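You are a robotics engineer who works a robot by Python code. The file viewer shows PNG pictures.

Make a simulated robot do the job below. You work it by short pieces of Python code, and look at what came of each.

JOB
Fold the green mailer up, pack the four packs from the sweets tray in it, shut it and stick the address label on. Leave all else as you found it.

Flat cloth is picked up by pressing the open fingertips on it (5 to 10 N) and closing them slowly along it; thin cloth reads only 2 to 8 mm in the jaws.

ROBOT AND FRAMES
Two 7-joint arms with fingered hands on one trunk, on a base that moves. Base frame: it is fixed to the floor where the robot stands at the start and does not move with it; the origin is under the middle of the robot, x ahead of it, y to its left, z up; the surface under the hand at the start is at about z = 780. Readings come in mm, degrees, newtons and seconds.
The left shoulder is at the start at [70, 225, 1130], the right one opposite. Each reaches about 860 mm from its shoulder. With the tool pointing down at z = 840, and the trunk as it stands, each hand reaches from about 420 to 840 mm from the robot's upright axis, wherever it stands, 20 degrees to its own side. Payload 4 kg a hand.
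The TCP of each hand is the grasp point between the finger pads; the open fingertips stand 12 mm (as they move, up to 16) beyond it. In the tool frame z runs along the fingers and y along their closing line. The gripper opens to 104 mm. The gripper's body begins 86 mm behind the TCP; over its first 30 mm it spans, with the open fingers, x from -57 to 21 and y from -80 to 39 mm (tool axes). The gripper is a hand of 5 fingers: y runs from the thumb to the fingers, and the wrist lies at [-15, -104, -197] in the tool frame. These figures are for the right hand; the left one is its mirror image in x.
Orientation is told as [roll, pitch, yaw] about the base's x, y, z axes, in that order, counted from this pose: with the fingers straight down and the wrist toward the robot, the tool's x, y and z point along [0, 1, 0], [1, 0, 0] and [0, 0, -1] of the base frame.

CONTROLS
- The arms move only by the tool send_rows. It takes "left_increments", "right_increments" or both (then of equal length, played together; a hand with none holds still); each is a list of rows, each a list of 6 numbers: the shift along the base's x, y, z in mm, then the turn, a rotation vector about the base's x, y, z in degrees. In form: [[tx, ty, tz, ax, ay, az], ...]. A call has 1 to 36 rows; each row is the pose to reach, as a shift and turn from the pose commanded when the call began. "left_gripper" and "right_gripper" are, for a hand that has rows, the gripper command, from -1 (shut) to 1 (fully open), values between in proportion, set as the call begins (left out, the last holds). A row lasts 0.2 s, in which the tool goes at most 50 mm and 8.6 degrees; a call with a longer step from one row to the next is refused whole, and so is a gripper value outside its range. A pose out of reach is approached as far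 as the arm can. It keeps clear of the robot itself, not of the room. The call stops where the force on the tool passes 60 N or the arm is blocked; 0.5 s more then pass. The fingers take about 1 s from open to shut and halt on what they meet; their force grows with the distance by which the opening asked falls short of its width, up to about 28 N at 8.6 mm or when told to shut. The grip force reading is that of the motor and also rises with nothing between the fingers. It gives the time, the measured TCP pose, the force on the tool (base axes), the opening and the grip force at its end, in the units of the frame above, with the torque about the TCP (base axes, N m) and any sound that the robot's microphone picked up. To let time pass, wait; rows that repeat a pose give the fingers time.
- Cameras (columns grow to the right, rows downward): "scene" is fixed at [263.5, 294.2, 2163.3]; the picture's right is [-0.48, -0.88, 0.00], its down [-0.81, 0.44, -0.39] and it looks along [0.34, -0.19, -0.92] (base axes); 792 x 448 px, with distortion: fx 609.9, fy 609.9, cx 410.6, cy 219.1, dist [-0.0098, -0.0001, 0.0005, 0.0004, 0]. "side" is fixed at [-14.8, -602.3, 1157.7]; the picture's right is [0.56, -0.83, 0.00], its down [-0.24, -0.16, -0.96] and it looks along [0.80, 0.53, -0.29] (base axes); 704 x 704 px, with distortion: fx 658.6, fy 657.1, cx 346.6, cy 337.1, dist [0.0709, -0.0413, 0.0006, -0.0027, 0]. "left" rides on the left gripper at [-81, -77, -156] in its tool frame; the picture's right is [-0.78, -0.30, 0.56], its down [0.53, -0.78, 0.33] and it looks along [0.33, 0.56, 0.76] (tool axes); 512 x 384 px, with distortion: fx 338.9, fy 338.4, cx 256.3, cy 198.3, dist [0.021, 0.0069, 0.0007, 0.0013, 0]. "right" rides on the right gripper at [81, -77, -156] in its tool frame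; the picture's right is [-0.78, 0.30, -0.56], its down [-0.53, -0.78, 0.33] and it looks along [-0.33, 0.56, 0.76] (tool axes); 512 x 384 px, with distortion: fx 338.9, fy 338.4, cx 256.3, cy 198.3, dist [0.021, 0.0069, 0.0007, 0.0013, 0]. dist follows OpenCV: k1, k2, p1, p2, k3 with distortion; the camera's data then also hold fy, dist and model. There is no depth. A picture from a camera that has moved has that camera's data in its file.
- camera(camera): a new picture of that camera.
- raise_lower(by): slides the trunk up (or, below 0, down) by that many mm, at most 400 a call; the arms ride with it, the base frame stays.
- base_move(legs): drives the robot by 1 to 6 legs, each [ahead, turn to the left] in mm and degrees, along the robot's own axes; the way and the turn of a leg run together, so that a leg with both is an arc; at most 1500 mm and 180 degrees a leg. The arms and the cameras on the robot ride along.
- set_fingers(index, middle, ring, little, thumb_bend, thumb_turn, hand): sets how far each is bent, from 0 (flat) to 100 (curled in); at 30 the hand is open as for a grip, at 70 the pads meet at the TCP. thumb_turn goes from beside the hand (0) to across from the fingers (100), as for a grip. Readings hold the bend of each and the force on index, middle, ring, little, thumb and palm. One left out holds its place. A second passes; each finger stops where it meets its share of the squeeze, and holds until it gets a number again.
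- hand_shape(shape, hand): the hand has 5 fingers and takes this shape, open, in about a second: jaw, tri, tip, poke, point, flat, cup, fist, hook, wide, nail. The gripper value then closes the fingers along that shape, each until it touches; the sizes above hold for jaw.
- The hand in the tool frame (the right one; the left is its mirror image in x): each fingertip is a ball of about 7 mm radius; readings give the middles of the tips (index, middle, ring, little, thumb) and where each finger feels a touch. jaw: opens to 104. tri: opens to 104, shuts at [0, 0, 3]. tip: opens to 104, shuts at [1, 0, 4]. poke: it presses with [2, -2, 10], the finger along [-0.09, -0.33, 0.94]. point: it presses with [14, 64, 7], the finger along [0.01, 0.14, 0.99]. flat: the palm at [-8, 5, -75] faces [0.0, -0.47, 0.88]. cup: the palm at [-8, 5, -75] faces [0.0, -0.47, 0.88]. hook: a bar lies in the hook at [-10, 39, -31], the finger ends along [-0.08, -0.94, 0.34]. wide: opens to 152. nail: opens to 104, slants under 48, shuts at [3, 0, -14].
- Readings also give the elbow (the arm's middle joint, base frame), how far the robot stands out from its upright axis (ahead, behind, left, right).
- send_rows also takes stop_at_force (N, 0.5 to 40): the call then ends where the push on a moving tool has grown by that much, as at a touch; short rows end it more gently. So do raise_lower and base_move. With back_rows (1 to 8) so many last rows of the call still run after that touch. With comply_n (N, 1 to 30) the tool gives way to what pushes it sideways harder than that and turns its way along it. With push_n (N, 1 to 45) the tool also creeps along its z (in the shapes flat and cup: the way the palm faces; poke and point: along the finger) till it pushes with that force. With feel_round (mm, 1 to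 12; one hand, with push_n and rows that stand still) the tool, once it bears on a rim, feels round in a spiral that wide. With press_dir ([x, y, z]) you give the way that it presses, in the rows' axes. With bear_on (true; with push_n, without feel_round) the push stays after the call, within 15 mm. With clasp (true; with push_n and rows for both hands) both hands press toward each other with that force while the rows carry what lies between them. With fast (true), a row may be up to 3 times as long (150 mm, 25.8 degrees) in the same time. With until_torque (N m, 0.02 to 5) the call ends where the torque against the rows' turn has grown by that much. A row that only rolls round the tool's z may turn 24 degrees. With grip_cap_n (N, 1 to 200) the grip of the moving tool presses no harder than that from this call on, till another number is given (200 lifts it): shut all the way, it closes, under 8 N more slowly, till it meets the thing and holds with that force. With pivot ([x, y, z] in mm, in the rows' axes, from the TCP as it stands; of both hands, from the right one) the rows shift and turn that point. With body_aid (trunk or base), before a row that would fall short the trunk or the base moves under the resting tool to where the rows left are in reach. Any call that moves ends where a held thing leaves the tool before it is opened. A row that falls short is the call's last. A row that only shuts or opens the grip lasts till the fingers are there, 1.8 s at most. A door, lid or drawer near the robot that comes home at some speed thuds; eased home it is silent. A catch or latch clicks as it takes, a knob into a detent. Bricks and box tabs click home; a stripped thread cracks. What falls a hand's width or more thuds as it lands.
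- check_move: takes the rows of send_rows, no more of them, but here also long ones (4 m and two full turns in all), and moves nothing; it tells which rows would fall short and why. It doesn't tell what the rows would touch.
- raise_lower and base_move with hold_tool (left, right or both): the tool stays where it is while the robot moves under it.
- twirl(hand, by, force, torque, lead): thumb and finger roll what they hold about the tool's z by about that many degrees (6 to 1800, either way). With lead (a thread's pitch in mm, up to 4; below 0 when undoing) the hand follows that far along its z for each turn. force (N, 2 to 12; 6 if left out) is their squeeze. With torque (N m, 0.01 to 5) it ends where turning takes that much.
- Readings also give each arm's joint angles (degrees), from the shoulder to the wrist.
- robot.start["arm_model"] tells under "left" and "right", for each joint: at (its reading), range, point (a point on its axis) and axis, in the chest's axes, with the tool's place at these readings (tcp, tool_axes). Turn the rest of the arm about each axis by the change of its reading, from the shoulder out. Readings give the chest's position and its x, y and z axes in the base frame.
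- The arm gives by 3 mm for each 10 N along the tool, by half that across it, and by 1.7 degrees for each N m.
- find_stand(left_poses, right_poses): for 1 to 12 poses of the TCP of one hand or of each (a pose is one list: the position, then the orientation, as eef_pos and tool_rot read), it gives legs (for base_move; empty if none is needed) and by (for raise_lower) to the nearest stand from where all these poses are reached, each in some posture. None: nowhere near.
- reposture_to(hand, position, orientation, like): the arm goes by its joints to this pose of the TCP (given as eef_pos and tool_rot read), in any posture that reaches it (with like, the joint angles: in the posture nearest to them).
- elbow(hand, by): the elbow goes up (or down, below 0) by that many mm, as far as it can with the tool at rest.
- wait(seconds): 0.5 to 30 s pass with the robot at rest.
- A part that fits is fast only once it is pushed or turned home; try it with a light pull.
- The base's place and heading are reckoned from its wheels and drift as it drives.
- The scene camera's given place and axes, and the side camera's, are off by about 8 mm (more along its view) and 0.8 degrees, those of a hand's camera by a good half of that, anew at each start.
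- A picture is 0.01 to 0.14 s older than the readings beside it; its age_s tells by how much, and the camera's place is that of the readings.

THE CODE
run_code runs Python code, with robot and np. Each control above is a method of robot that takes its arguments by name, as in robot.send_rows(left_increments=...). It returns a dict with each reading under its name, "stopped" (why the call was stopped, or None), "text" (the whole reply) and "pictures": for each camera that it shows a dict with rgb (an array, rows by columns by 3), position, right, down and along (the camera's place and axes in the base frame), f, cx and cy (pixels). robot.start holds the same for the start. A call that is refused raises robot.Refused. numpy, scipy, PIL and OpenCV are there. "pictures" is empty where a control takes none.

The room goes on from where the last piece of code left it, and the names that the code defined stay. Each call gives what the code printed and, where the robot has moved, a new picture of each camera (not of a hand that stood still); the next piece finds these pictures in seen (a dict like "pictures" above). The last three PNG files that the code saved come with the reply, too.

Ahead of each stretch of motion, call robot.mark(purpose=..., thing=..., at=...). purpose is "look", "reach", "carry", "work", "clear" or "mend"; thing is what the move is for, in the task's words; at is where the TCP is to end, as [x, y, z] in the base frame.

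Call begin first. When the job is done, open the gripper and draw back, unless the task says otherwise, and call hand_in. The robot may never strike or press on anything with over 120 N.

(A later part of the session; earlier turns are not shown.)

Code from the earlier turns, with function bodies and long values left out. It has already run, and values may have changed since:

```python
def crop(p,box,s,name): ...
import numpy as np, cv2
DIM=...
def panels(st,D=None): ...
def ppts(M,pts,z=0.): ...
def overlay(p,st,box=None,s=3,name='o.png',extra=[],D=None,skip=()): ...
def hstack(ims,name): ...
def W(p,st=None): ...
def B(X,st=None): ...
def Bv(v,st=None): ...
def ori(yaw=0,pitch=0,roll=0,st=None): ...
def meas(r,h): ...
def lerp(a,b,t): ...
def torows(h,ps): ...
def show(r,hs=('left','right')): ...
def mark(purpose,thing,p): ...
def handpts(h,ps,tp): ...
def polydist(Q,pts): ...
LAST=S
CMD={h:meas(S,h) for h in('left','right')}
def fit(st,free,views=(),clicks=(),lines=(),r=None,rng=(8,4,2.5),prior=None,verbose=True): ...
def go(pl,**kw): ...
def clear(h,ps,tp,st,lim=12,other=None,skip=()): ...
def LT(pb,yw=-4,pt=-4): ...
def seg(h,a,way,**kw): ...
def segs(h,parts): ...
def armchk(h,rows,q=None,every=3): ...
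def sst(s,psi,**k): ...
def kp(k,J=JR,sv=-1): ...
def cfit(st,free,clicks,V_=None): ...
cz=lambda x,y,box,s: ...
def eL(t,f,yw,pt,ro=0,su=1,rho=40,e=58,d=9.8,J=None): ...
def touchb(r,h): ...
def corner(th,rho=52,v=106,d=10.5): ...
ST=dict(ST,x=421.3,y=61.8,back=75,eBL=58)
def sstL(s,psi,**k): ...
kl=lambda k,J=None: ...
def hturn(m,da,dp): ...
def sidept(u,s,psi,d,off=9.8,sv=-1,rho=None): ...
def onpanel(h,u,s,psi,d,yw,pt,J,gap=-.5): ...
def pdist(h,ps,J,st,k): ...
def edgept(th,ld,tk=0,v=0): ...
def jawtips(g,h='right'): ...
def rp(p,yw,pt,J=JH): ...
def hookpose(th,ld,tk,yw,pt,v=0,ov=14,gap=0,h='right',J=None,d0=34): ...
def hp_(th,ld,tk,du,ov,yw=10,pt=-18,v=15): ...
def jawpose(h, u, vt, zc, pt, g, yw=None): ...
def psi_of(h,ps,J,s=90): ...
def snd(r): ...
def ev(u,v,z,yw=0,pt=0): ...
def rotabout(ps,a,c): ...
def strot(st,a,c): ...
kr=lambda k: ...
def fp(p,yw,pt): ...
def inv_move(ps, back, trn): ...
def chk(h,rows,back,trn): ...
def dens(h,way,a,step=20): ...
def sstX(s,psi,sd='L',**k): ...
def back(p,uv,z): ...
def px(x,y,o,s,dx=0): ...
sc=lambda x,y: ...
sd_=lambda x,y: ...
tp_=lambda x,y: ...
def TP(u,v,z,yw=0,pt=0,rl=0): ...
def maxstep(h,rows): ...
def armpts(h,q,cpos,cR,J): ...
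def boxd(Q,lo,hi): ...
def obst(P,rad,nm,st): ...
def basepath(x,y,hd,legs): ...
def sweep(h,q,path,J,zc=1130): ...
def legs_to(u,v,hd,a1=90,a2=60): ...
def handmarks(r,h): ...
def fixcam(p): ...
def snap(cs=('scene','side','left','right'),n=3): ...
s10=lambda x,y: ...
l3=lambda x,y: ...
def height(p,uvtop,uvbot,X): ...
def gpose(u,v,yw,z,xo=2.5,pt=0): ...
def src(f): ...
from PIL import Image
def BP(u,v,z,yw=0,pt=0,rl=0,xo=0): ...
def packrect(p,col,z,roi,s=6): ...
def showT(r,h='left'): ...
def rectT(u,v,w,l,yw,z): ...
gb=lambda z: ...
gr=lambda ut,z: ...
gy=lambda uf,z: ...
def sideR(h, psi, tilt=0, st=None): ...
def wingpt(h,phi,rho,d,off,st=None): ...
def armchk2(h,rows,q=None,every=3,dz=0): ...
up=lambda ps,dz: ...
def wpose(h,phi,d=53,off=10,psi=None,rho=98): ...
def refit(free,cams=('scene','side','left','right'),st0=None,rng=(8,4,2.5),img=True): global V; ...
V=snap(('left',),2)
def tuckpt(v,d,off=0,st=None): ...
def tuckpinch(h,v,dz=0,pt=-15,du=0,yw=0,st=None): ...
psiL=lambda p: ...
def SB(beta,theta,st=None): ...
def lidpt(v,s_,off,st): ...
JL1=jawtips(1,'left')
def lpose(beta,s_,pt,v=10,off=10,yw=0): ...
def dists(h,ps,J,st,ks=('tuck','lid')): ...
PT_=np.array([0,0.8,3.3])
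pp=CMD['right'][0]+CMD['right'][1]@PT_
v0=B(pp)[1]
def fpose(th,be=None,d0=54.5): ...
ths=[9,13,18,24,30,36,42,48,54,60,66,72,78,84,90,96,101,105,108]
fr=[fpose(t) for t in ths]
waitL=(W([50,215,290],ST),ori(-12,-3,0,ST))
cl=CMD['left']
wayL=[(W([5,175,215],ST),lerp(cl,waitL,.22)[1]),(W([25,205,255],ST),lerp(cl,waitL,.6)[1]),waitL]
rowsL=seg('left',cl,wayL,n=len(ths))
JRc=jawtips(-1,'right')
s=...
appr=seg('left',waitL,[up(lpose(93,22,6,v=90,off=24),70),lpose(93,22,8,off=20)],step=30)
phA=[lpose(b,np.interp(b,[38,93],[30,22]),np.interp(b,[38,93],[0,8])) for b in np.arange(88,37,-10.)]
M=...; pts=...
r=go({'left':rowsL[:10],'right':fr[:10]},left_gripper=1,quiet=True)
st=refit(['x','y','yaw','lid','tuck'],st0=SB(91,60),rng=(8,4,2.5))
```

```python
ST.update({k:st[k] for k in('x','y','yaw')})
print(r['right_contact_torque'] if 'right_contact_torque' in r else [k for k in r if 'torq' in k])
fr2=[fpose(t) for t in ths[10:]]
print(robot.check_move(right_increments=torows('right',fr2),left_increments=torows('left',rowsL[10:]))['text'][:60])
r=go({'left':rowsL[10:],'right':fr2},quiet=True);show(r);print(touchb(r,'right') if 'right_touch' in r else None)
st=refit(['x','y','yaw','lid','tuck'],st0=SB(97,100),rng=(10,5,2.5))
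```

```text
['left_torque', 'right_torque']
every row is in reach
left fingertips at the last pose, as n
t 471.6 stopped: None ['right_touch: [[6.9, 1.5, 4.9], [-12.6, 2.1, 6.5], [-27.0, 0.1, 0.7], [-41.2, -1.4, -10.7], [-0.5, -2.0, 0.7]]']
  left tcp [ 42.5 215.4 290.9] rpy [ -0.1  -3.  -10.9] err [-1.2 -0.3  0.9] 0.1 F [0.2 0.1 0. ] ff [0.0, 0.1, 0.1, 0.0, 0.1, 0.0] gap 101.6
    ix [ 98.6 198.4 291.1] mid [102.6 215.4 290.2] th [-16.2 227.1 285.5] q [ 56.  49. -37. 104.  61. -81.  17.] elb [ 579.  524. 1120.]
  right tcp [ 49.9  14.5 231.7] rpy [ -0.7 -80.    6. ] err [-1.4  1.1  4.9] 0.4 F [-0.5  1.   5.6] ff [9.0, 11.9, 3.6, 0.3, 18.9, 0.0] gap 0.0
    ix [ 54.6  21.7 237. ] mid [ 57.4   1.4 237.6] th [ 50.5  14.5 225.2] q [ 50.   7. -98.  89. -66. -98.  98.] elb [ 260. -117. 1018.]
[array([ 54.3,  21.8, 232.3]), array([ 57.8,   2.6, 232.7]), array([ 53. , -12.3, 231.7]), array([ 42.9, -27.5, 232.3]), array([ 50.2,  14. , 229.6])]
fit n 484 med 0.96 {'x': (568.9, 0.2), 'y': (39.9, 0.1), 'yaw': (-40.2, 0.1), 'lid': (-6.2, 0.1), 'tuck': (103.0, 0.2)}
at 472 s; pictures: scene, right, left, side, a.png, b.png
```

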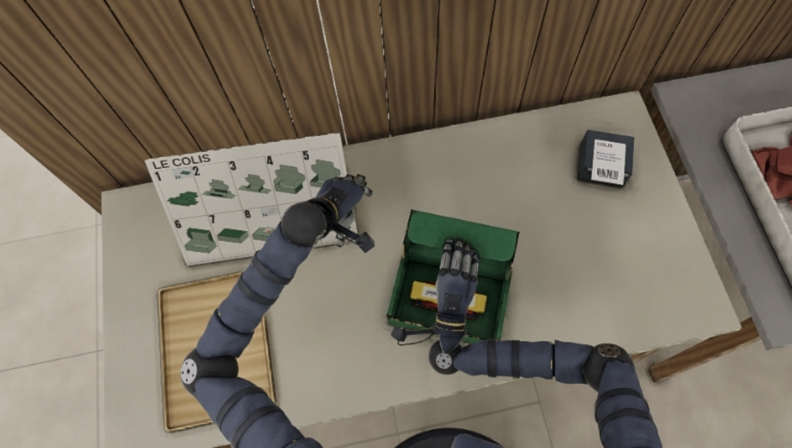

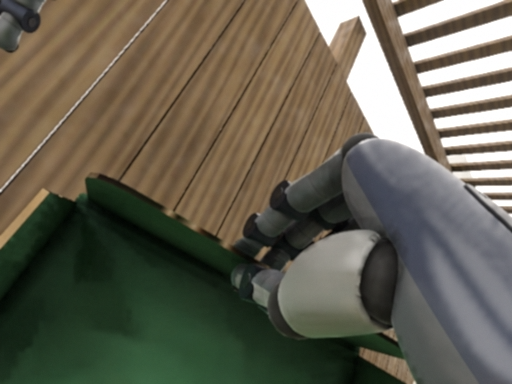

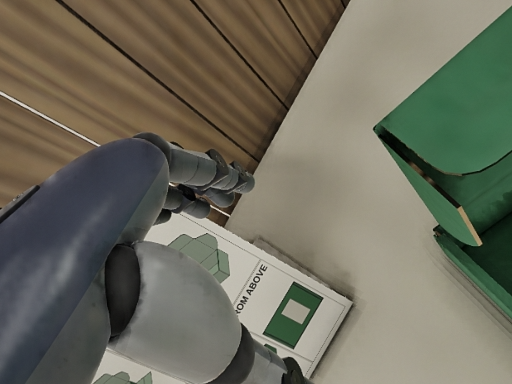

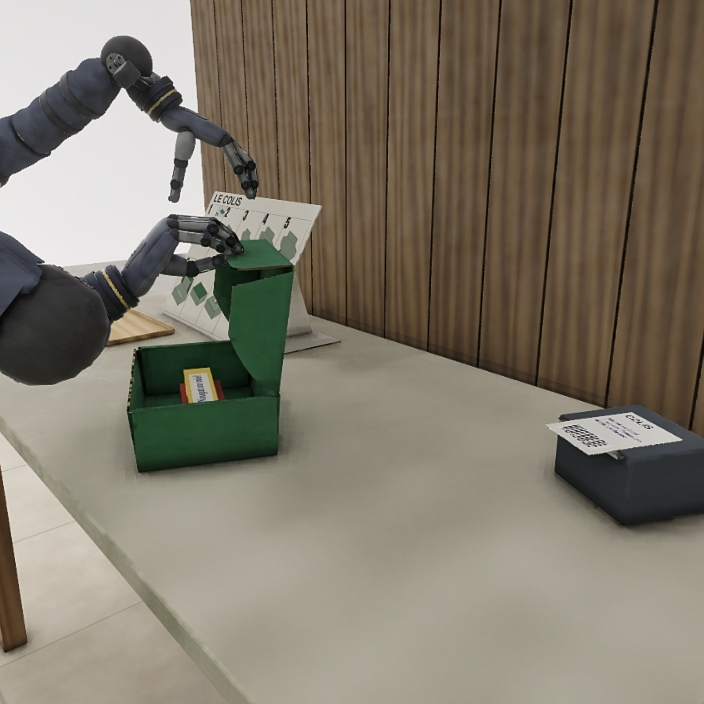

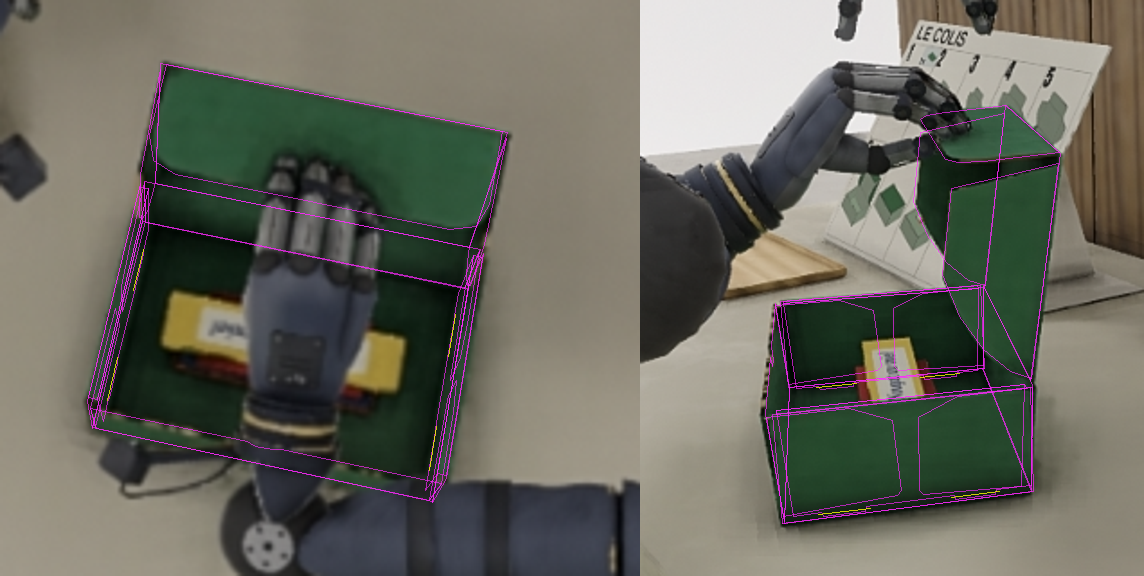

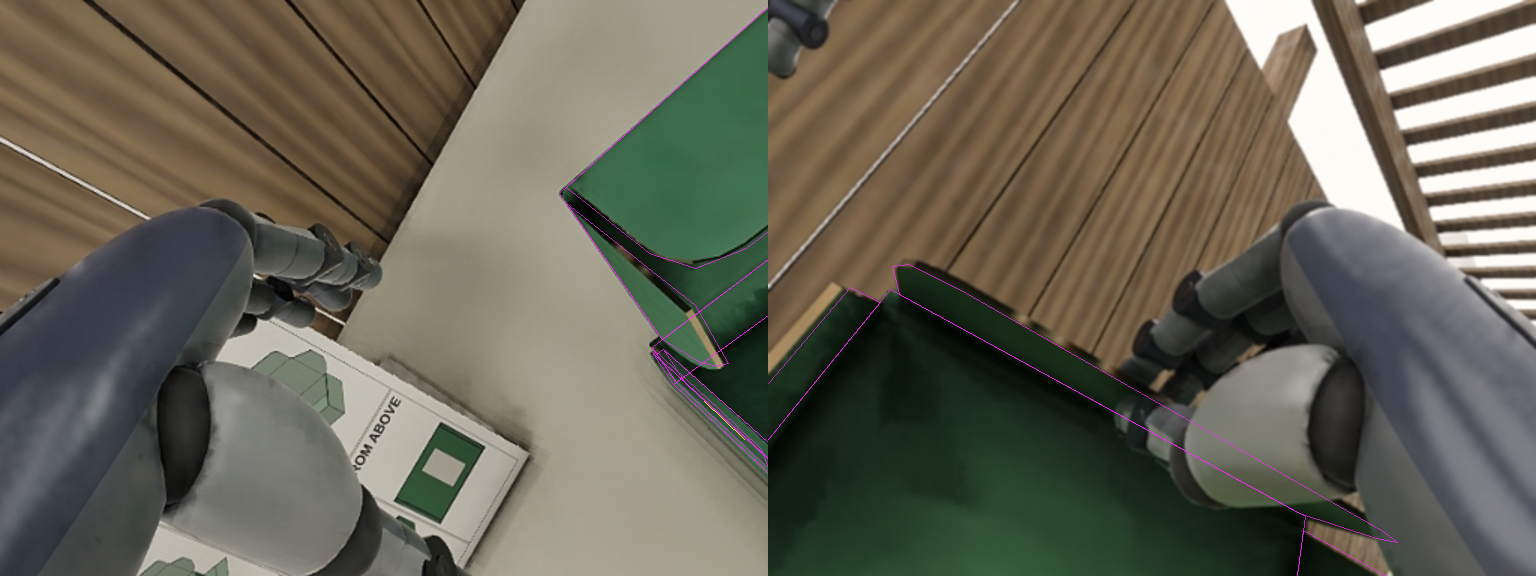

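```python
ST.update(st)
F=np.array(r['right_contact_force']);T=np.array(r['right_torque']);p,R_=meas(r,'right')
for nm_,c in (('tuck crease',tuckpt(0,0,1.5)),('lid hinge',lidpt(0,158.6,1.5,ST))):
    print(nm_,Bv(T+np.cross((p-c)/1000,F)).round(3))
print(Bv(F),Bv(T))
```

```text
tuck crease [-0.11  0.21 -0.05]
lid hinge [-0.28  0.01 -0.03]
[-0.48  1.03  5.6 ] [-0.19 -0.11  0.  ]
at 472 s; pictures: none, as the robot has not moved
```

```python
cr=CMD['right'];waitR=(W([70,-262,312],ST),ori(0,-55,0,ST))
wayR=[(W([10,12,240],ST),cr[1]),(W([-22,-10,252],ST),lerp(cr,waitR,.15)[1]),(W([-22,-110,280],ST),lerp(cr,waitR,.5)[1]),(W([15,-205,302],ST),lerp(cr,waitR,.85)[1]),waitR]
S95=SB(95,57)
def lpose(beta,s_,pt,v=10,off=10,yw=0):
    R_=ori(yw,pt,0,ST);return (lidpt(v,s_,off,SB(beta,57))-R_@JL1[1],R_)
n=16
rowsR=seg('right',cr,wayR,n=n)
wayL=[up(lpose(95,22,4,v=120,off=26,yw=-6),72),up(lpose(95,22,7,v=35,off=26),50),lpose(95,22,8,off=24)]
rowsL=[CMD['left']]*4+seg('left',CMD['left'],wayL,n=n-4)
JR6=jawtips(.6,'right')
print(maxstep('left',rowsL),maxstep('right',rowsR))
for a,b in zip(rowsL,rowsR):
    print(B(a[0]).round(),clear('left',a,JL1,S95,lim=12),B(b[0]).round(),clear('right',b,JR6,S95,lim=14,other=('left',a,JL1)))
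print(robot.check_move(right_increments=torows('right',rowsR),left_increments=torows('left',rowsL))['text'][:300])
phA=[lpose(b,np.interp(b,[38,93],[30,22]),np.interp(b,[38,93],[0,8])) for b in np.arange(88,37,-10.)]
print(robot.check_move(right_increments=torows('right',rowsR+[waitR]*len(phA)),left_increments=torows('left',rowsL+phA))['text'][:300])
```

```text
(np.float64(26.0), np.float64(2.3)) (np.float64(29.5), np.float64(2.7))
[ 48. 215. 290.] [] [ 40.  15. 231.] ['ix-tuck:-7']
[ 48. 215. 290.] [] [ 23.  16. 236.] ['mid-tuck:-1']
[ 48. 215. 290.] [] [  4.   8. 242.] []
[ 48. 215. 290.] [] [-15.  -4. 249.] []
[ 50. 203. 290.] [] [-30. -23. 257.] []
[ 54. 186. 291.] [] [-32. -50. 265.] []
[ 57. 165. 291.] [] [-29. -78. 272.] []
[ 60. 142. 291.] [] [ -23. -106.  279.] []
[ 63. 117. 291.] [] [ -16. -134.  286.] []
[ 65.  91. 290.] [] [  -8. -161.  292.] []
[ 65.  65. 286.] [] [   2. -186.  298.] []
[ 65.  41. 280.] [] [  17. -207.  302.] []
[ 64.  20. 269.] [] [  32. -225.  306.] []
[ 64.   8. 253.] [] [  47. -241.  309.] []
[ 63.   2. 236.] ['ixM-lid:11', 'ixM-tuck:11'] [  59. -253.  311.] []
[ 63.  -1. 224.] ['ixM-lid:9', 'ixM-tuck:10'] [  70. -262.  312.] []
every row is in reach
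left fingertips at the last pose, as now bent (base frame): [[656.0, -43.0, 996.0], [668.0, -30.0, 995.0], [679.0, -18.0, 999.0], [689.0, -7.0, 1018.0], [571.0, 37.0, 1014.0]]
right fingertips at the last pose, as now bent (base frame): [[463.0, -205.0, 1099.0], [452.0, -221.0,
every row is in reach
left fingertips at the last pose, as now bent (base frame): [[556.0, 42.0, 949.0], [568.0, 54.0, 948.0], [579.0, 67.0, 952.0], [587.0, 80.0, 971.0], [470.0, 123.0, 950.0]]
right fingertips at the last pose, as now bent (base frame): [[463.0, -205.0, 1099.0], [452.0, -221.0, 109
at 472 s; pictures: scene, side
```

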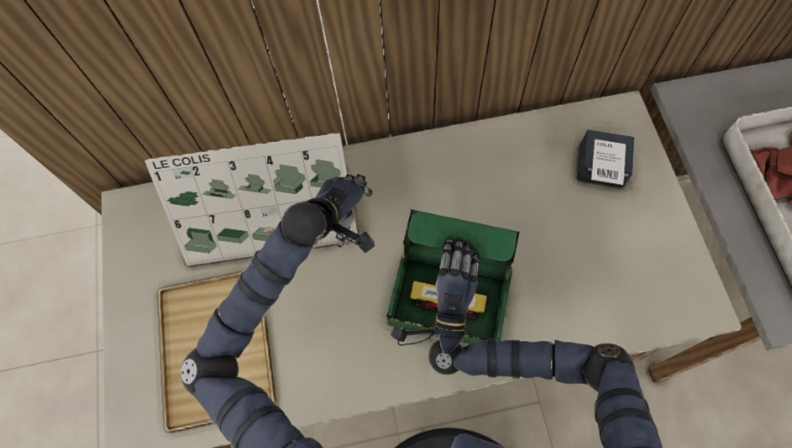

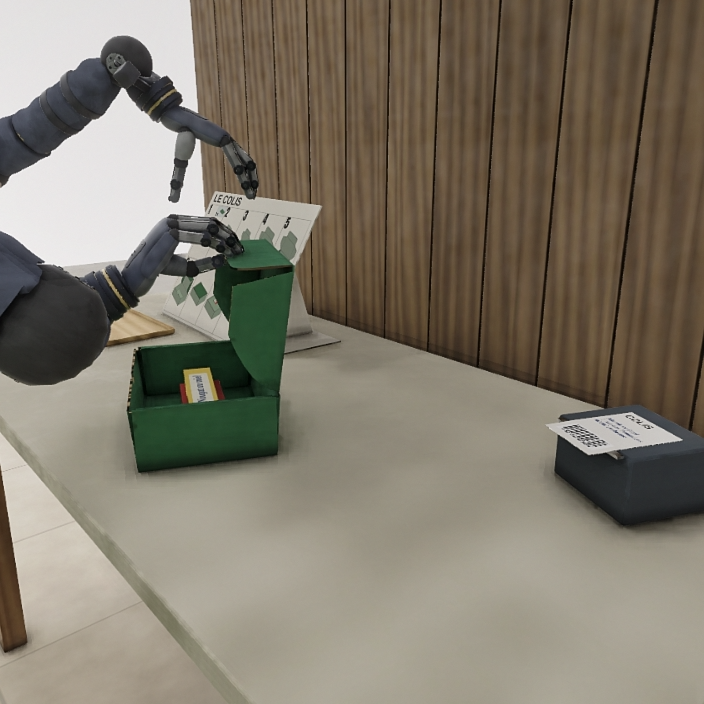

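```python
mark('clear','green mailer (tuck flap)',waitR[0])
r=go({'right':[up(cr,4),up(cr,8),up(cr,10)]},right_gripper=0.9,quiet=True);show(r,('right',))
wayR[0]=(W([10,12,246],ST),cr[1]);wayR[1]=(W([-22,-10,256],ST),wayR[1][1])
rowsR=seg('right',CMD['right'],wayR,n=14)
rowsL=[CMD['left']]*3+seg('left',CMD['left'],wayL[:2]+[up(wayL[2],18)],n=11)
JR9=jawtips(.9,'right')
bad=[(clear('left',a,JL1,S95,lim=10),clear('right',b,JR9,S95,lim=10,other=('left',a,JL1))) for a,b in zip(rowsL,rowsR)];print(bad,maxstep('left',rowsL),maxstep('right',rowsR))
ck=robot.check_move(right_increments=torows('right',rowsR),left_increments=torows('left',rowsL))['text'];print(ck[:30])
if 'every row' in ck:
    mark('reach','green mailer (lid)',wayL[2][0])
    r=go({'left':rowsL,'right':rowsR},quiet=True);show(r)
    st=refit(['x','y','yaw','lid','tuck'],st0=S95,rng=(10,5,2.5))
```

```text
t 472.6 stopped: None []
  right tcp [ 52.9  13.5 237. ] rpy [  0.2 -79.6   4.4] err [0.1 0.7 0.2] 0.3 F [0.6 0.5 0.2] ff [0.1, 0.0, 0.0, 0.0, 0.1, 0.0] gap 43.4
    ix [ 61.4  21.5 270.7] mid [ 62.7   1.6 268.1] th [ 50.2  13.2 204.8] q [ 51.   8. -97.  91. -65. -98.  97.] elb [ 262. -123. 1019.]
[([], ['ix-tuck:6']), ([], []), ([], []), ([], []), ([], []), ([], []), ([], []), ([], []), ([], []), ([], []), ([], []), ([], []), ([], []), ([], [])] (np.float64(26.7), np.float64(2.3)) (np.float64(33.5), np.float64(2.8))
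every row is in reach
left fin
t 476.9 stopped: None []
  left tcp [ 61.7  -1.  240.4] rpy [-0.3  7.8 -0.2] err [-1.  -0.  -1.3] 0.4 F [-0.1 -0.2  0.3] ff [0.0, 0.1, 0.0, 0.1, 0.0, 0.0] gap 101.6
    ix [119.   -7.3 229.7] mid [119.6  10.1 228.6] th [  2.   -0.4 246.3] q [ 64.  18. -55.  97.  42. -99.  48.] elb [ 579.  341. 1099.]
  right tcp [  69.  -262.9  314.1] rpy [ -0.3 -54.7   0.5] err [-1.  -0.9  2.1] 0.4 F [-0.2  0.1 -0.3] ff [0.1, 0.0, 0.1, 0.0, 0.0, 0.1] gap 95.9
    ix [ 103.7 -256.6  358.5] mid [ 105.7 -273.4  358.3] th [  37.4 -263.1  266.7] q [ 39.  57. -60. 139. -29. -82.  81.] elb [  32. -268. 1088.]
fit n 323 med 1.04 {'x': (569.9, 0.2), 'y': (39.6, 0.2), 'yaw': (-40.6, 0.1), 'lid': (-1.6, 0.1), 'tuck': (53.5, 0.2)}
at 477 s; pictures: scene, right, left, side, a.png, b.png
```

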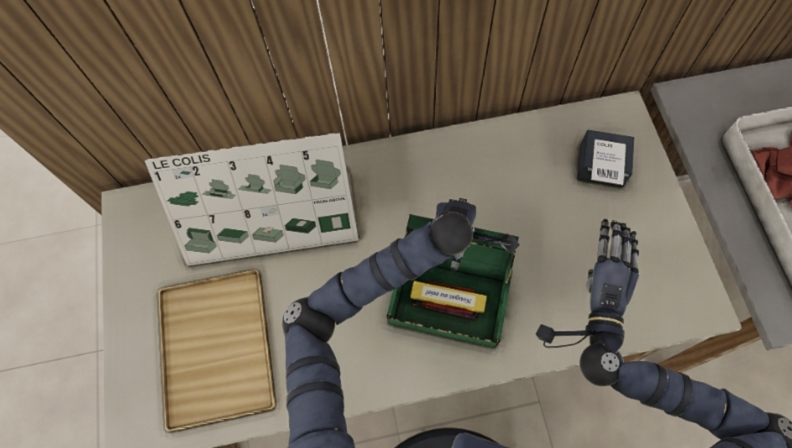

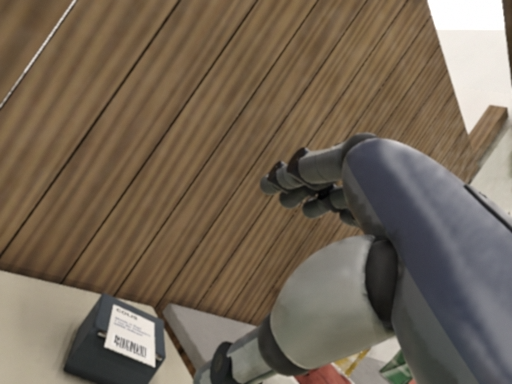

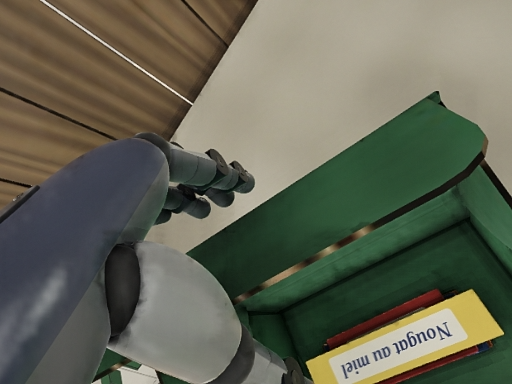

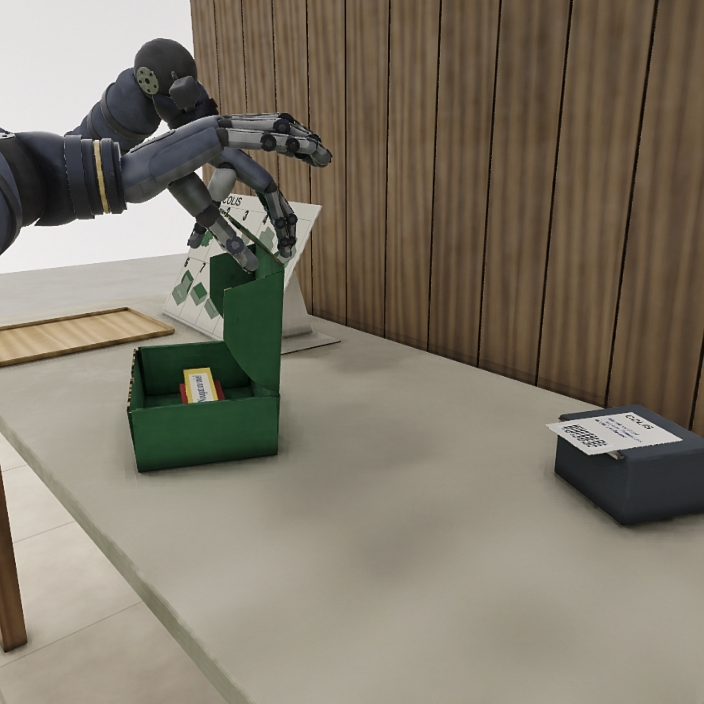

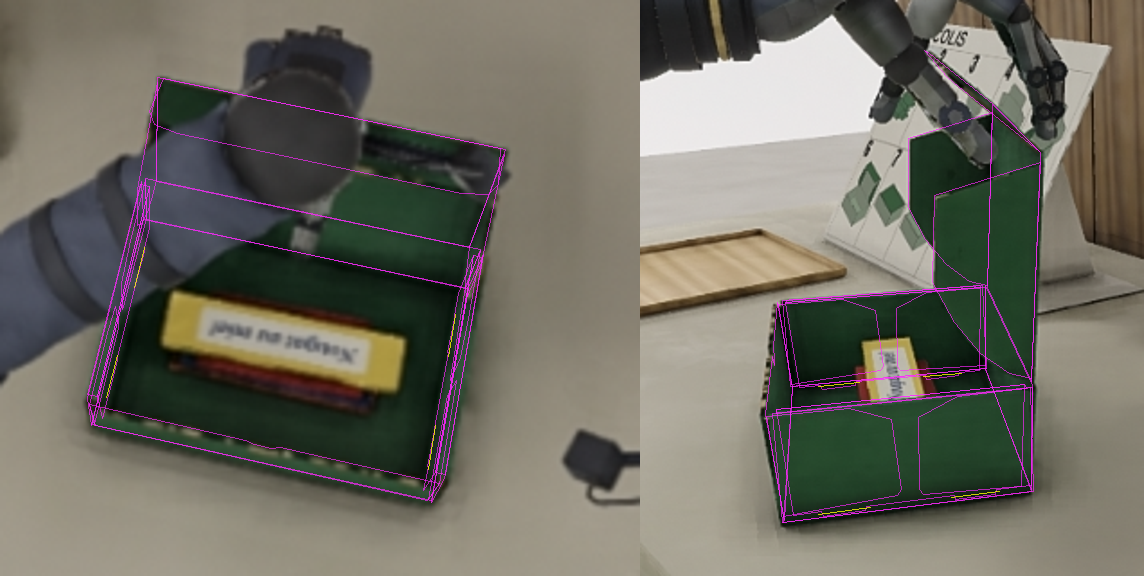

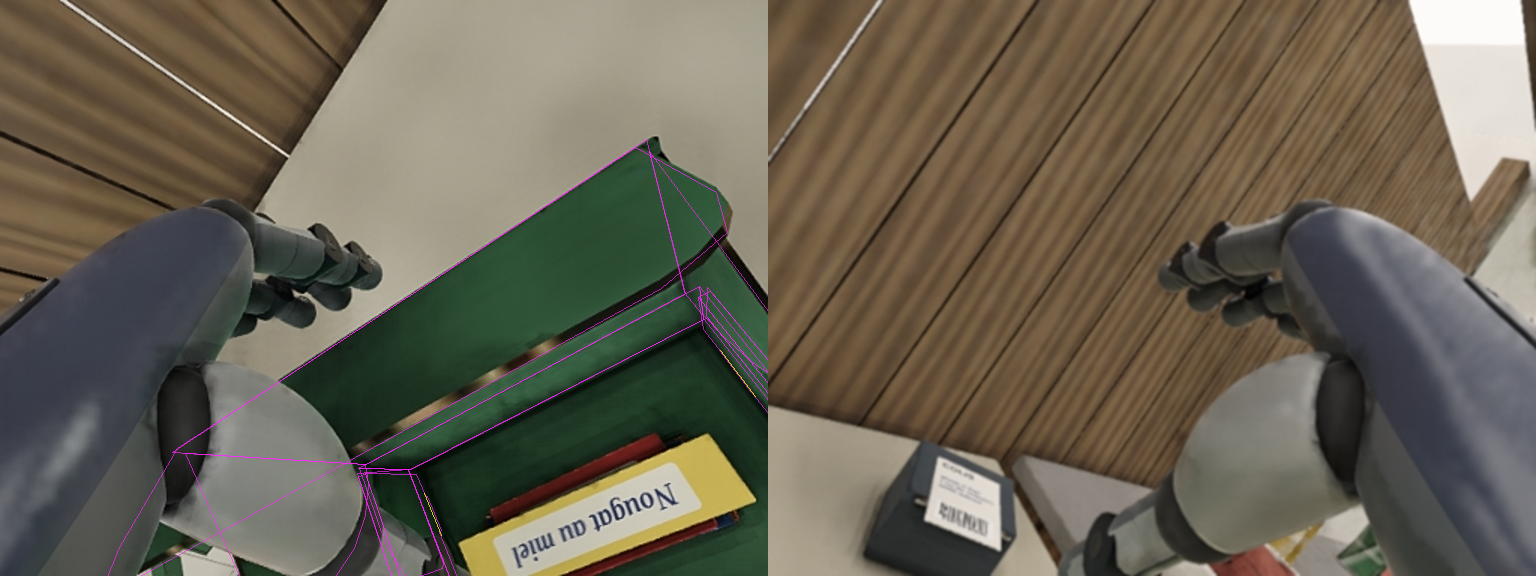

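```python
ST.update(st)
def lpose(beta,s_,pt,v=10,off=10,yw=0,J=None):
    J=JL1 if J is None else J
    R_=ori(yw,pt,0,ST);return (lidpt(v,s_,off,SB(beta,53))-R_@J[1],R_)
bs=np.arange(91,38,-4.)
phA=[lpose(94,19,8,off=20)]+[lpose(b,np.interp(b,[38,93],[25,21]),np.interp(b,[38,93],[0,8])) for b in bs]
for b,a in zip(bs[::3],phA[1::3]):
    P,rad,nm=handpts('left',a,JL1);nm=np.array(nm);M,pts,fl=panels(SB(b,53))['tuck'];d=polydist((P-M[:3,3])@M[:3,:3],pts)-rad
    print(b,{n:round(float(d[nm==n].min())) for n in ('palm','thP','thM','th','ixP')})
print(maxstep('left',phA))
mark('work','green mailer (lid)',phA[-1][0])
r=go({'left':phA},stop_at_force=5,quiet=True);show(r,('left',));print(touchb(r,'left') if 'left_touch' in r else None,r['left_torque'])
st=refit(['x','y','yaw','lid','tuck'],cams=('scene','side','left'),st0=SB(40,53),rng=(10,5,2.5))
```

```text
91.0 {'palm': 28, 'thP': 24, 'thM': 31, 'th': 46, 'ixP': 8}
79.0 {'palm': 41, 'thP': 21, 'thM': 23, 'th': 31, 'ixP': 11}
67.0 {'palm': 50, 'thP': 24, 'thM': 17, 'th': 20, 'ixP': 15}
55.0 {'palm': 57, 'thP': 34, 'thM': 16, 'th': 17, 'ixP': 19}
43.0 {'palm': 61, 'thP': 49, 'thM': 24, 'th': 16, 'ixP': 24}
(np.float64(17.4), np.float64(0.6))
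t 483.8 stopped: None ['left_touch: [[-6.6, 45.2, 9.7], -, -, -, -]']
  left tcp [-73.1   0.2 175.6] rpy [-0.2  0.1  0. ] err [-1.3  1.2  2. ] 0.2 F [ 0.6 -0.9  2.5] ff [1.7, 0.1, 0.1, 0.0, 0.1, 0.0] gap 100.7
    ix [-23.4  -6.5 170.2] mid [-13.1  11.3 172. ] th [-133.1    0.5  173.4] q [  47.   30.  -62.  131.   26. -101.   64.] elb [ 555.  430. 1033.]
[array([-27.9,  -6.4, 165.8]), None, None, None, None] [-0.05, -0.05, 0.01]
fit n 415 med 0.9 {'x': (555.2, 0.2), 'y': (53.0, 0.2), 'yaw': (-40.6, 0.1), 'lid': (49.1, 0.1), 'tuck': (-304.5, 0.4)}
at 484 s; pictures: scene, left, side, a.png, b.png
```

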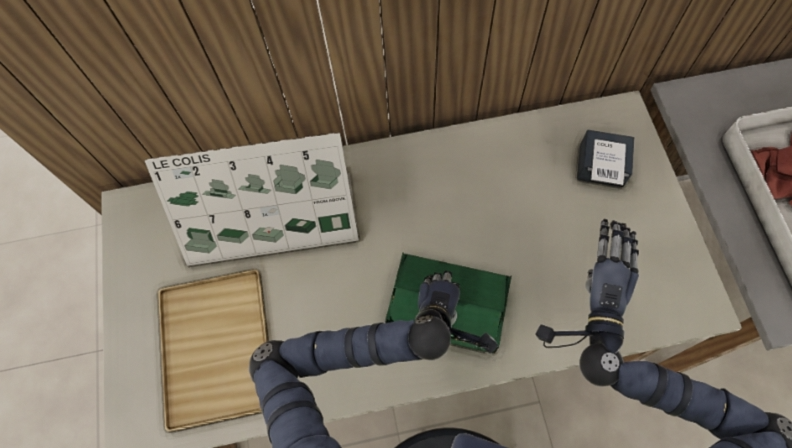

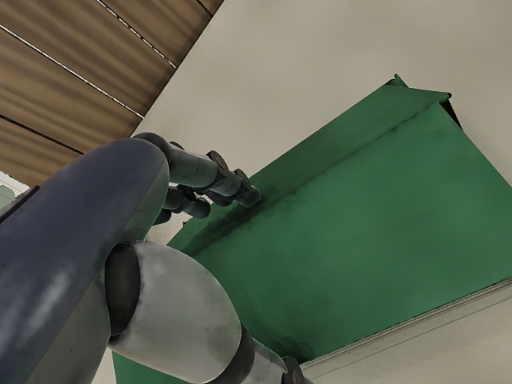

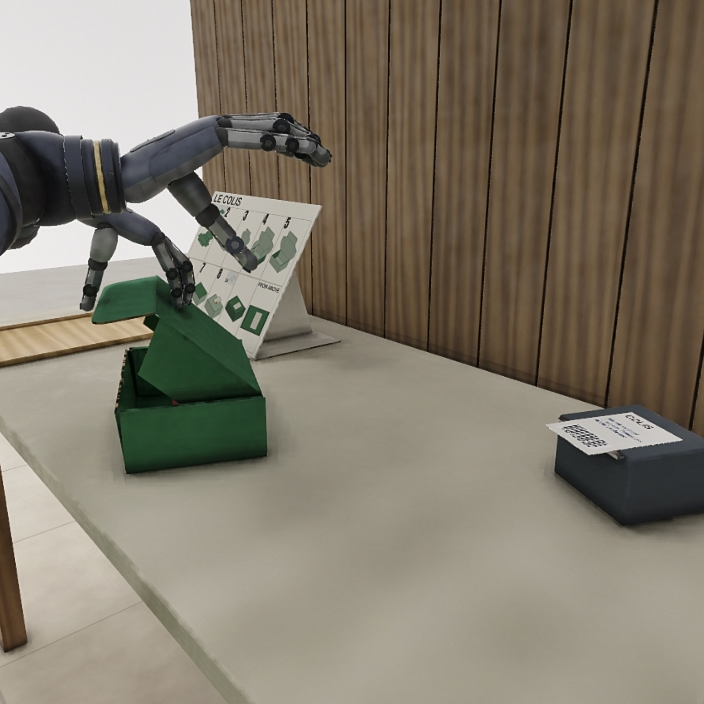

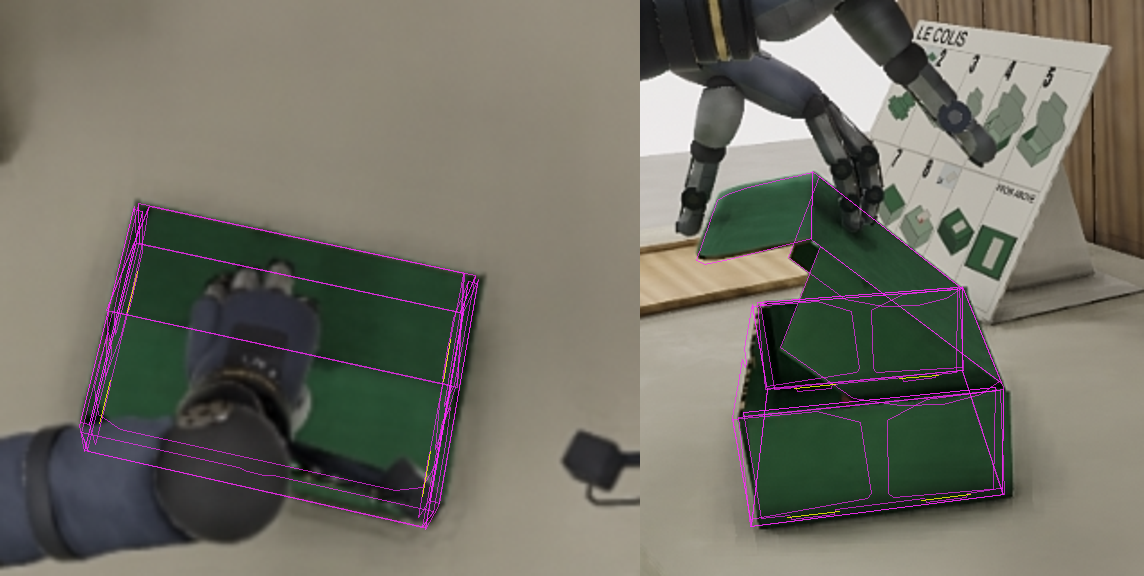

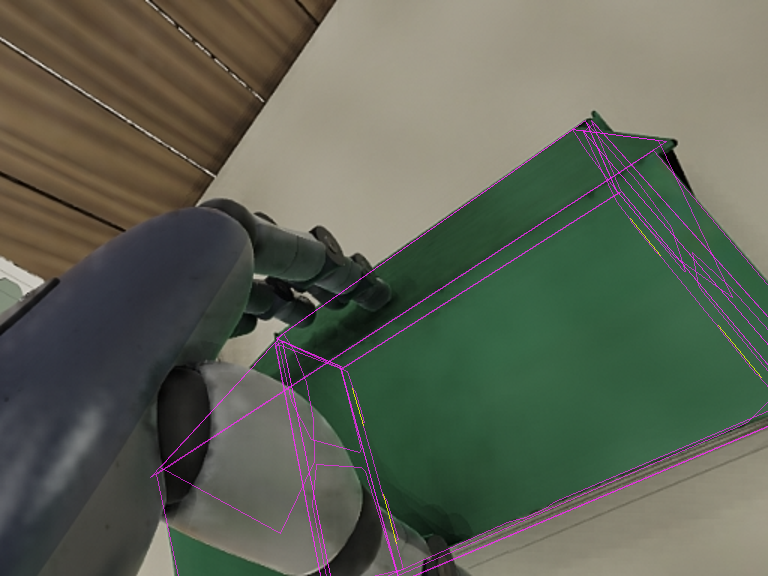

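```python
s0=dict(st,tuck=54,back=92,lid=47,x=560,y=49,front=86)
st=fit(s0,['x','y','yaw','lid','tuck','back','front'],[V[c] for c in ('scene','side','left')],rng=(5,3,2));st={k:float(v) for k,v in st.items()}
hstack([overlay(V['scene'],st,(370,230,530,370),5,None),overlay(V['side'],st,(70,250,290,490),3.2,None)],'a.png')
hstack([crop(V['side'],(70,250,290,490),3.6,'t.png') or Image.open('t.png'),overlay(V['left'],st,(150,40,512,384),2.5,None)],'b.png')
```

```text
fit n 410 med 0.81 {'x': (561.5, 0.4), 'y': (47.6, 0.3), 'yaw': (-40.8, 0.1), 'lid': (42.8, 0.4), 'tuck': (55.6, 0.4), 'back': (93.7, 0.4), 'front': (84.9, 0.4)}
Traceback (most recent call last):
  File "code259", line 4, in <module>
    hstack([crop(V['side'],(70,250,290,490),3.6,'t.png') or Image.open('t.png'),overlay(V['left'],st,(150,40,512,384),2.5,None)],'b.png')
    ~~~~~~^^^^^^^^^^^^^^^^^^^^^^^^^^^^^^^^^^^^^^^^^^^^^^^^^^^^^^^^^^^^^^^^^^^^^^^^^^^^^^^^^^^^^^^^^^^^^^^^^^^^^^^^^^^^^^^^^^^^^^^^^^^^^^^
  File "code7", line 10, in hstack
    W=sum(i.width for i in ims);H=max(i.height for i in ims);I=Image.new('RGB',(W,H));x=0
  File "code7", line 10, in <genexpr>
    W=sum(i.width for i in ims);H=max(i.height for i in ims);I=Image.new('RGB',(W,H));x=0
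          ^^^^^^^
AttributeError: 'str' object has no attribute 'width'
at 484 s; pictures: a.png, t.png
```

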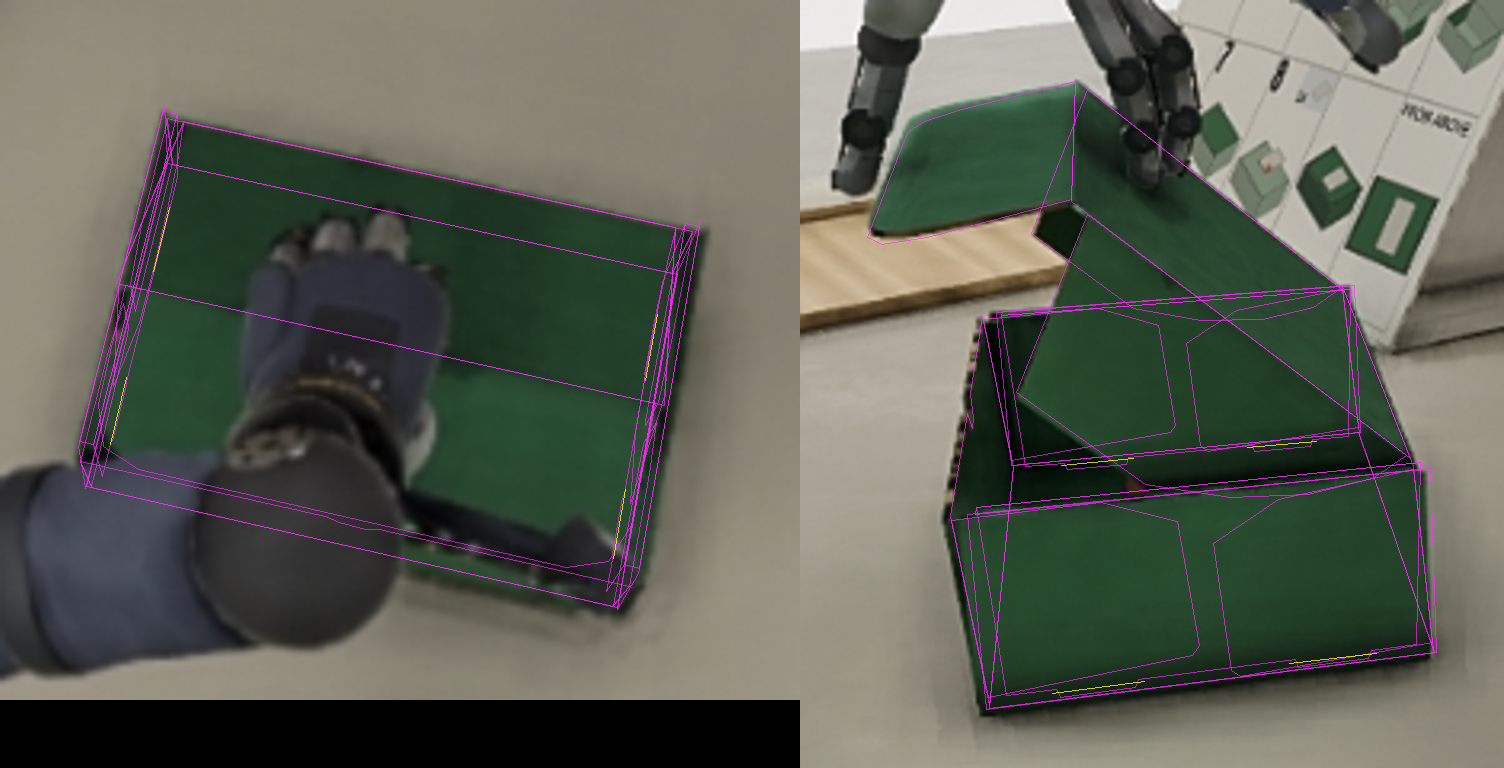

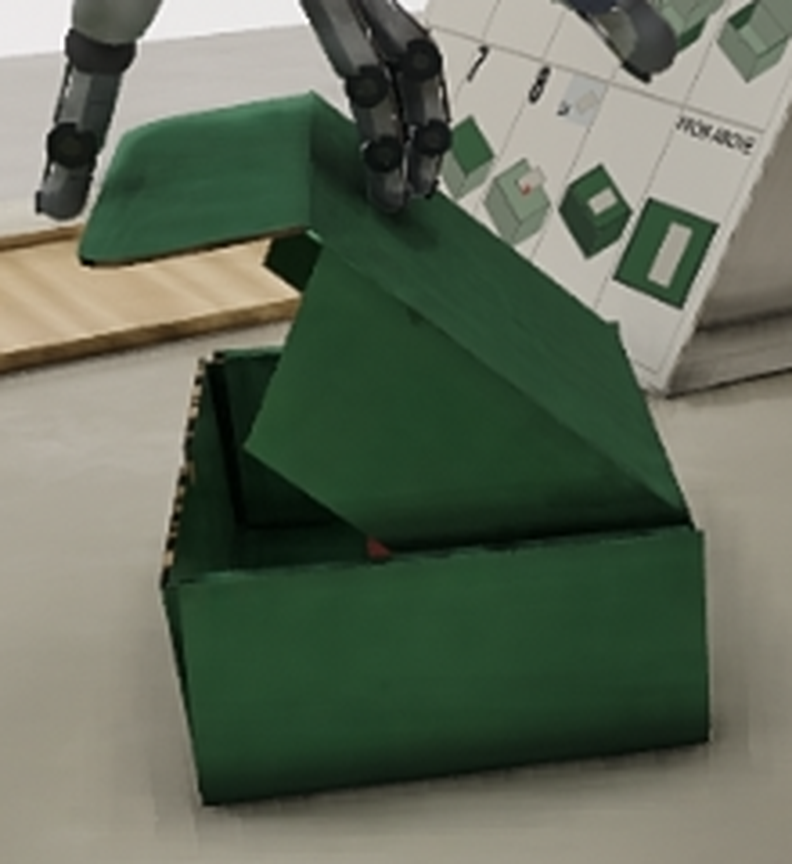

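```python
ST.update(st);ST['wR']=91;ST['wL']=92
def SB(beta,theta,bk=None,st=None):
    s=dict(st or ST)
    if bk is not None: s['back']=bk
    s['lid']=180-s['back']-beta;s['tuck']=theta;return s
def lidpt(v,s_,off,st):
    bk=np.radians(st['back']);be=np.radians(180-st['back']-st['lid'])
    h_=np.array([DIM['a']+DIM['Hb']*np.cos(bk),v,DIM['Hb']*np.sin(bk)]);e=np.array([-np.cos(be),0,np.sin(be)]);n=np.array([np.sin(be),0,np.cos(be)])
    return W(h_+e*(DIM['L']-s_)+n*off,st)
def twopt(th,g,s,foff=10):
    # th: thumb centre (box frame); the middle fingertip lies on the lid of state s
    J=jawtips(g,'left');a=J[4][1:];b=(J[0][1:]+J[1][1:])/2;D=np.linalg.norm(b-a)
    ss=np.arange(0,150,.25);F=np.array([B(lidpt(0,x,foff,s),s) for x in ss]);dd=np.hypot(F[:,0]-th[0],F[:,2]-th[2]);i=np.where(dd>=D)[0][0]
    ang=np.degrees(np.arctan2(F[i,2]-th[2],F[i,0]-th[0]));a0=np.degrees(np.arctan2(-(b-a)[1],(b-a)[0]));pt=-(ang-a0)
    R_=ori(0,pt,0,s);return (W(th,s)-R_@J[4],R_),ss[i],pt
def cpose(beta,theta,d,g,bk,toff=10.5):
    s=SB(beta,theta,bk);return twopt(B(tuckpt(0,d,toff,s),s),g,s)
show(r,('left',))
B1=[]
for th,be in (([-121,0,173],41),([-120,0,170],38.5),([-117,0,166],36),([-113,0,162],34.5)):
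    ps,s_,pt=twopt(np.array(th,float),1,SB(be,55,92.5));B1.append(ps);print(B(ps[0]).round(1),s_,round(pt,1),dists('left',ps,JL1,SB(be,55,92.5)))
B1=seg('left',CMD['left'],B1,n=6);print(maxstep('left',B1))
G2=.45;J2=jawtips(G2,'left');B2=[]
for be,t,bk in ((34.5,56,92.5),(35,63,92),(35,70,91),(35.5,77,90),(36,84,89),(36,91,88),(36,98,88),(36,104,88)):
    ps,s_,pt=cpose(be,t,57,G2,bk);B2.append(ps);print(t,B(ps[0]).round(1),s_,round(pt,1),dists('left',ps,J2,SB(be,t,bk)))
print(robot.check_move(left_increments=torows('left',B1+B2))['text'][:200])
```

```text
t 483.8 stopped: None ['left_touch: [[-6.6, 45.2, 9.7], -, -, -, -]']
  left tcp [-61.5  -0.5 175.6] rpy [-0.2  0.1  0.2] err [-1.3  1.2  2. ] 0.2 F [ 0.6 -0.9  2.5] ff [1.7, 0.1, 0.1, 0.0, 0.1, 0.0] gap 100.7
    ix [-11.8  -7.  170.2] mid [ -1.5  10.8 172. ] th [-121.5   -0.3  173.4] q [  47.   30.  -62.  131.   26. -101.   64.] elb [ 555.  430. 1033.]
[-61.1   0.  169.6] 43.25 5.2 {'tuck': [('th', 4), ('thM', 20), ('ixM', 28)], 'lid': [('mid', 0), ('ix', 1), ('ring', 4)]}
[-60.2  -0.  164.6] 48.5 7.0 {'tuck': [('th', 5), ('thM', 23), ('ixM', 33)], 'lid': [('mid', 0), ('ix', 1), ('ring', 4)]}
[-57.4  -0.  158.8] 55.5 8.8 {'tuck': [('th', 7), ('thM', 24), ('ixM', 41)], 'lid': [('mid', 0), ('ix', 1), ('ring', 4)]}
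[-53.5  -0.  153.9] 62.0 9.7 {'tuck': [('th', 6), ('thM', 23), ('thP', 46)], 'lid': [('mid', 0), ('ix', 1), ('ring', 4)]}
(np.float64(6.5), np.float64(2.0))
56 [-63.8  -0.2 160. ] 33.25 -0.8 {'tuck': [('th', 1), ('thM', 20), ('ixM', 27)], 'lid': [('mid', 0), ('ix', 1), ('ring', 3)]}
63 [-61.   -0.2 157.3] 35.0 -4.0 {'tuck': [('th', 1), ('thM', 20), ('ixM', 27)], 'lid': [('mid', 0), ('ix', 1), ('ring', 3)]}
70 [-57.5  -0.2 153.3] 37.75 -7.3 {'tuck': [('th', 1), ('thM', 20), ('litM', 28)], 'lid': [('mid', 0), ('ix', 1), ('ring', 3)]}
77 [-52.7  -0.2 150.4] 41.0 -9.6 {'tuck': [('th', 1), ('thM', 19), ('litM', 28)], 'lid': [('mid', 0), ('ix', 1), ('ring', 3)]}
84 [-47.2  -0.2 147.5] 45.0 -11.4 {'tuck': [('th', 1), ('thM', 18), ('litM', 29)], 'lid': [('mid', 0), ('ix', 1), ('ring', 3)]}
91 [-41.5  -0.2 143.3] 50.25 -12.8 {'tuck': [('th', 1), ('thM', 17), ('litM', 31)], 'lid': [('mid', 0), ('ix', 1), ('ring', 3)]}
98 [-36.4  -0.2 139.1] 56.5 -13.5 {'tuck': [('th', 1), ('thM', 16), ('litP', 33)], 'lid': [('mid', 0), ('ix', 1), ('ring', 3)]}
104 [-31.5  -0.2 135.5] 62.5 -13.5 {'tuck': [('th', 1), ('thM', 14), ('thP', 32)], 'lid': [('mid', 0), ('ix', 1), ('ring', 3)]}
every row is in reach
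left fingertips at the last pose, as now bent (base frame): [[571.0, 31.0, 926.0], [590.0, 37.0, 929.0], [599.0, 51.0, 933.0], [604.0, 67.0, 951.0], [494.0, 106.0, 903.0]]
at 484 s; pictures: scene, side
```

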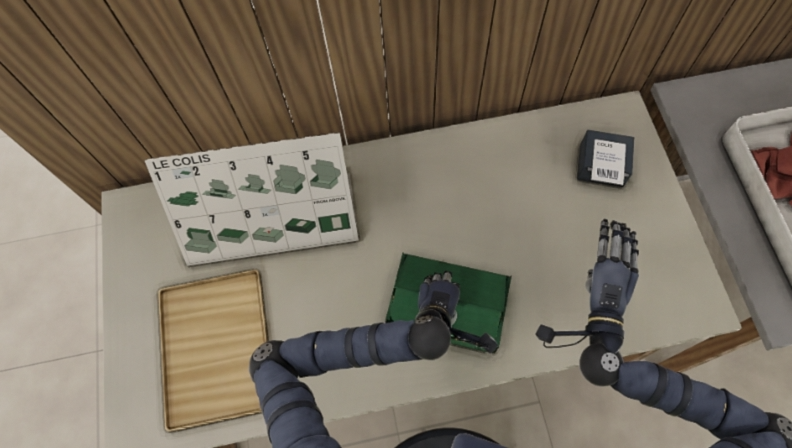

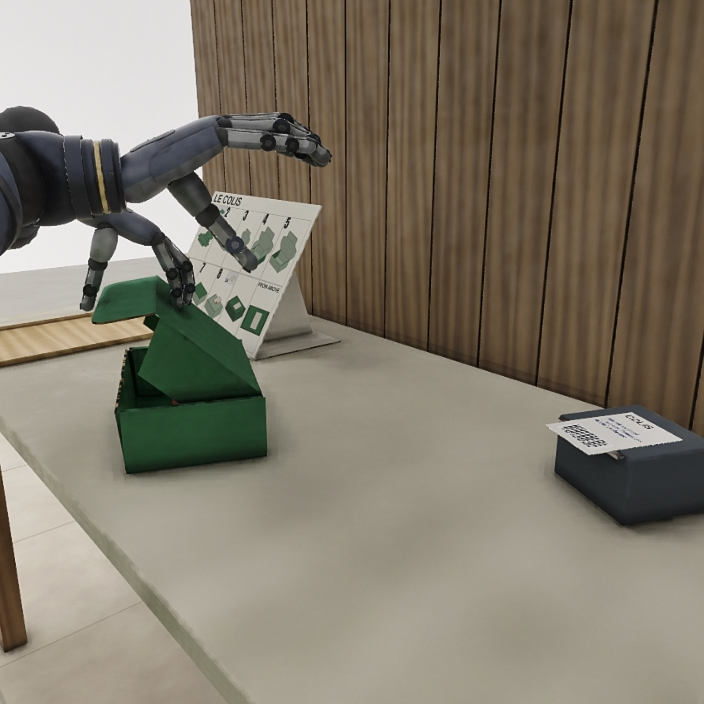

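```python
def lpose(beta,s_,pt,bk,g=1,off=10,v=0):
    J=jawtips(g,'left');R_=ori(0,pt,0,ST);return (lidpt(v+2.5,s_,off,SB(beta,55,bk))-R_@((J[0]+J[1])/2),R_)
B1=[lpose(40,35,1,93.5),lpose(37,34,1,93),lpose(34.5,33,1,93)]
for ps,b in zip(B1,(40,37,34.5)): print(B(ps[0]).round(1),dists('left',ps,JL1,SB(b,55,93),('tuck',)))
print(maxstep('left',B1))
r=go({'left':B1},quiet=True);show(r,('left',))
st=refit(['x','y','yaw','lid','tuck','back'],cams=('scene','side','left'),st0=SB(35,55,93.5),rng=(6,4,2.5))
print('beta',180-st['back']-st['lid'])
```

```text
[-70.5   0.  169.1] {'tuck': [('th', 10), ('ixM', 20), ('thM', 21)]}
[-75.1   0.  165. ] {'tuck': [('th', 13), ('ixM', 22), ('ix', 24)]}
[-79.4  -0.  161.5] {'tuck': [('th', 17), ('ixM', 22), ('ix', 24)]}
(np.float64(11.4), np.float64(0.9))
t 484.9 stopped: None ['left_touch: [[-6.8, 47.0, 10.2], -, -, -, -]']
  left tcp [-80.5   1.9 162.3] rpy [-0.   1.1  0.2] err [-1.1  1.9  0.8] 0.2 F [ 2.  -0.8  0.7] ff [1.9, 0.1, 0.0, 0.1, 0.0, 0.0] gap 101.4
    ix [-30.9  -3.9 156.7] mid [-20.6  13.1 157.6] th [-140.6    2.1  161.2] q [  45.   31.  -64.  133.   25. -101.   65.] elb [ 550.  442. 1029.]
fit n 446 med 0.69 {'x': (561.0, 0.2), 'y': (46.8, 0.2), 'yaw': (-41.0, 0.1), 'lid': (52.4, 0.2), 'tuck': (55.0, 0.3), 'back': (94.0, 0.2)}
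beta 33.603023439639884
at 485 s; pictures: scene, left, side, a.png, b.png
```

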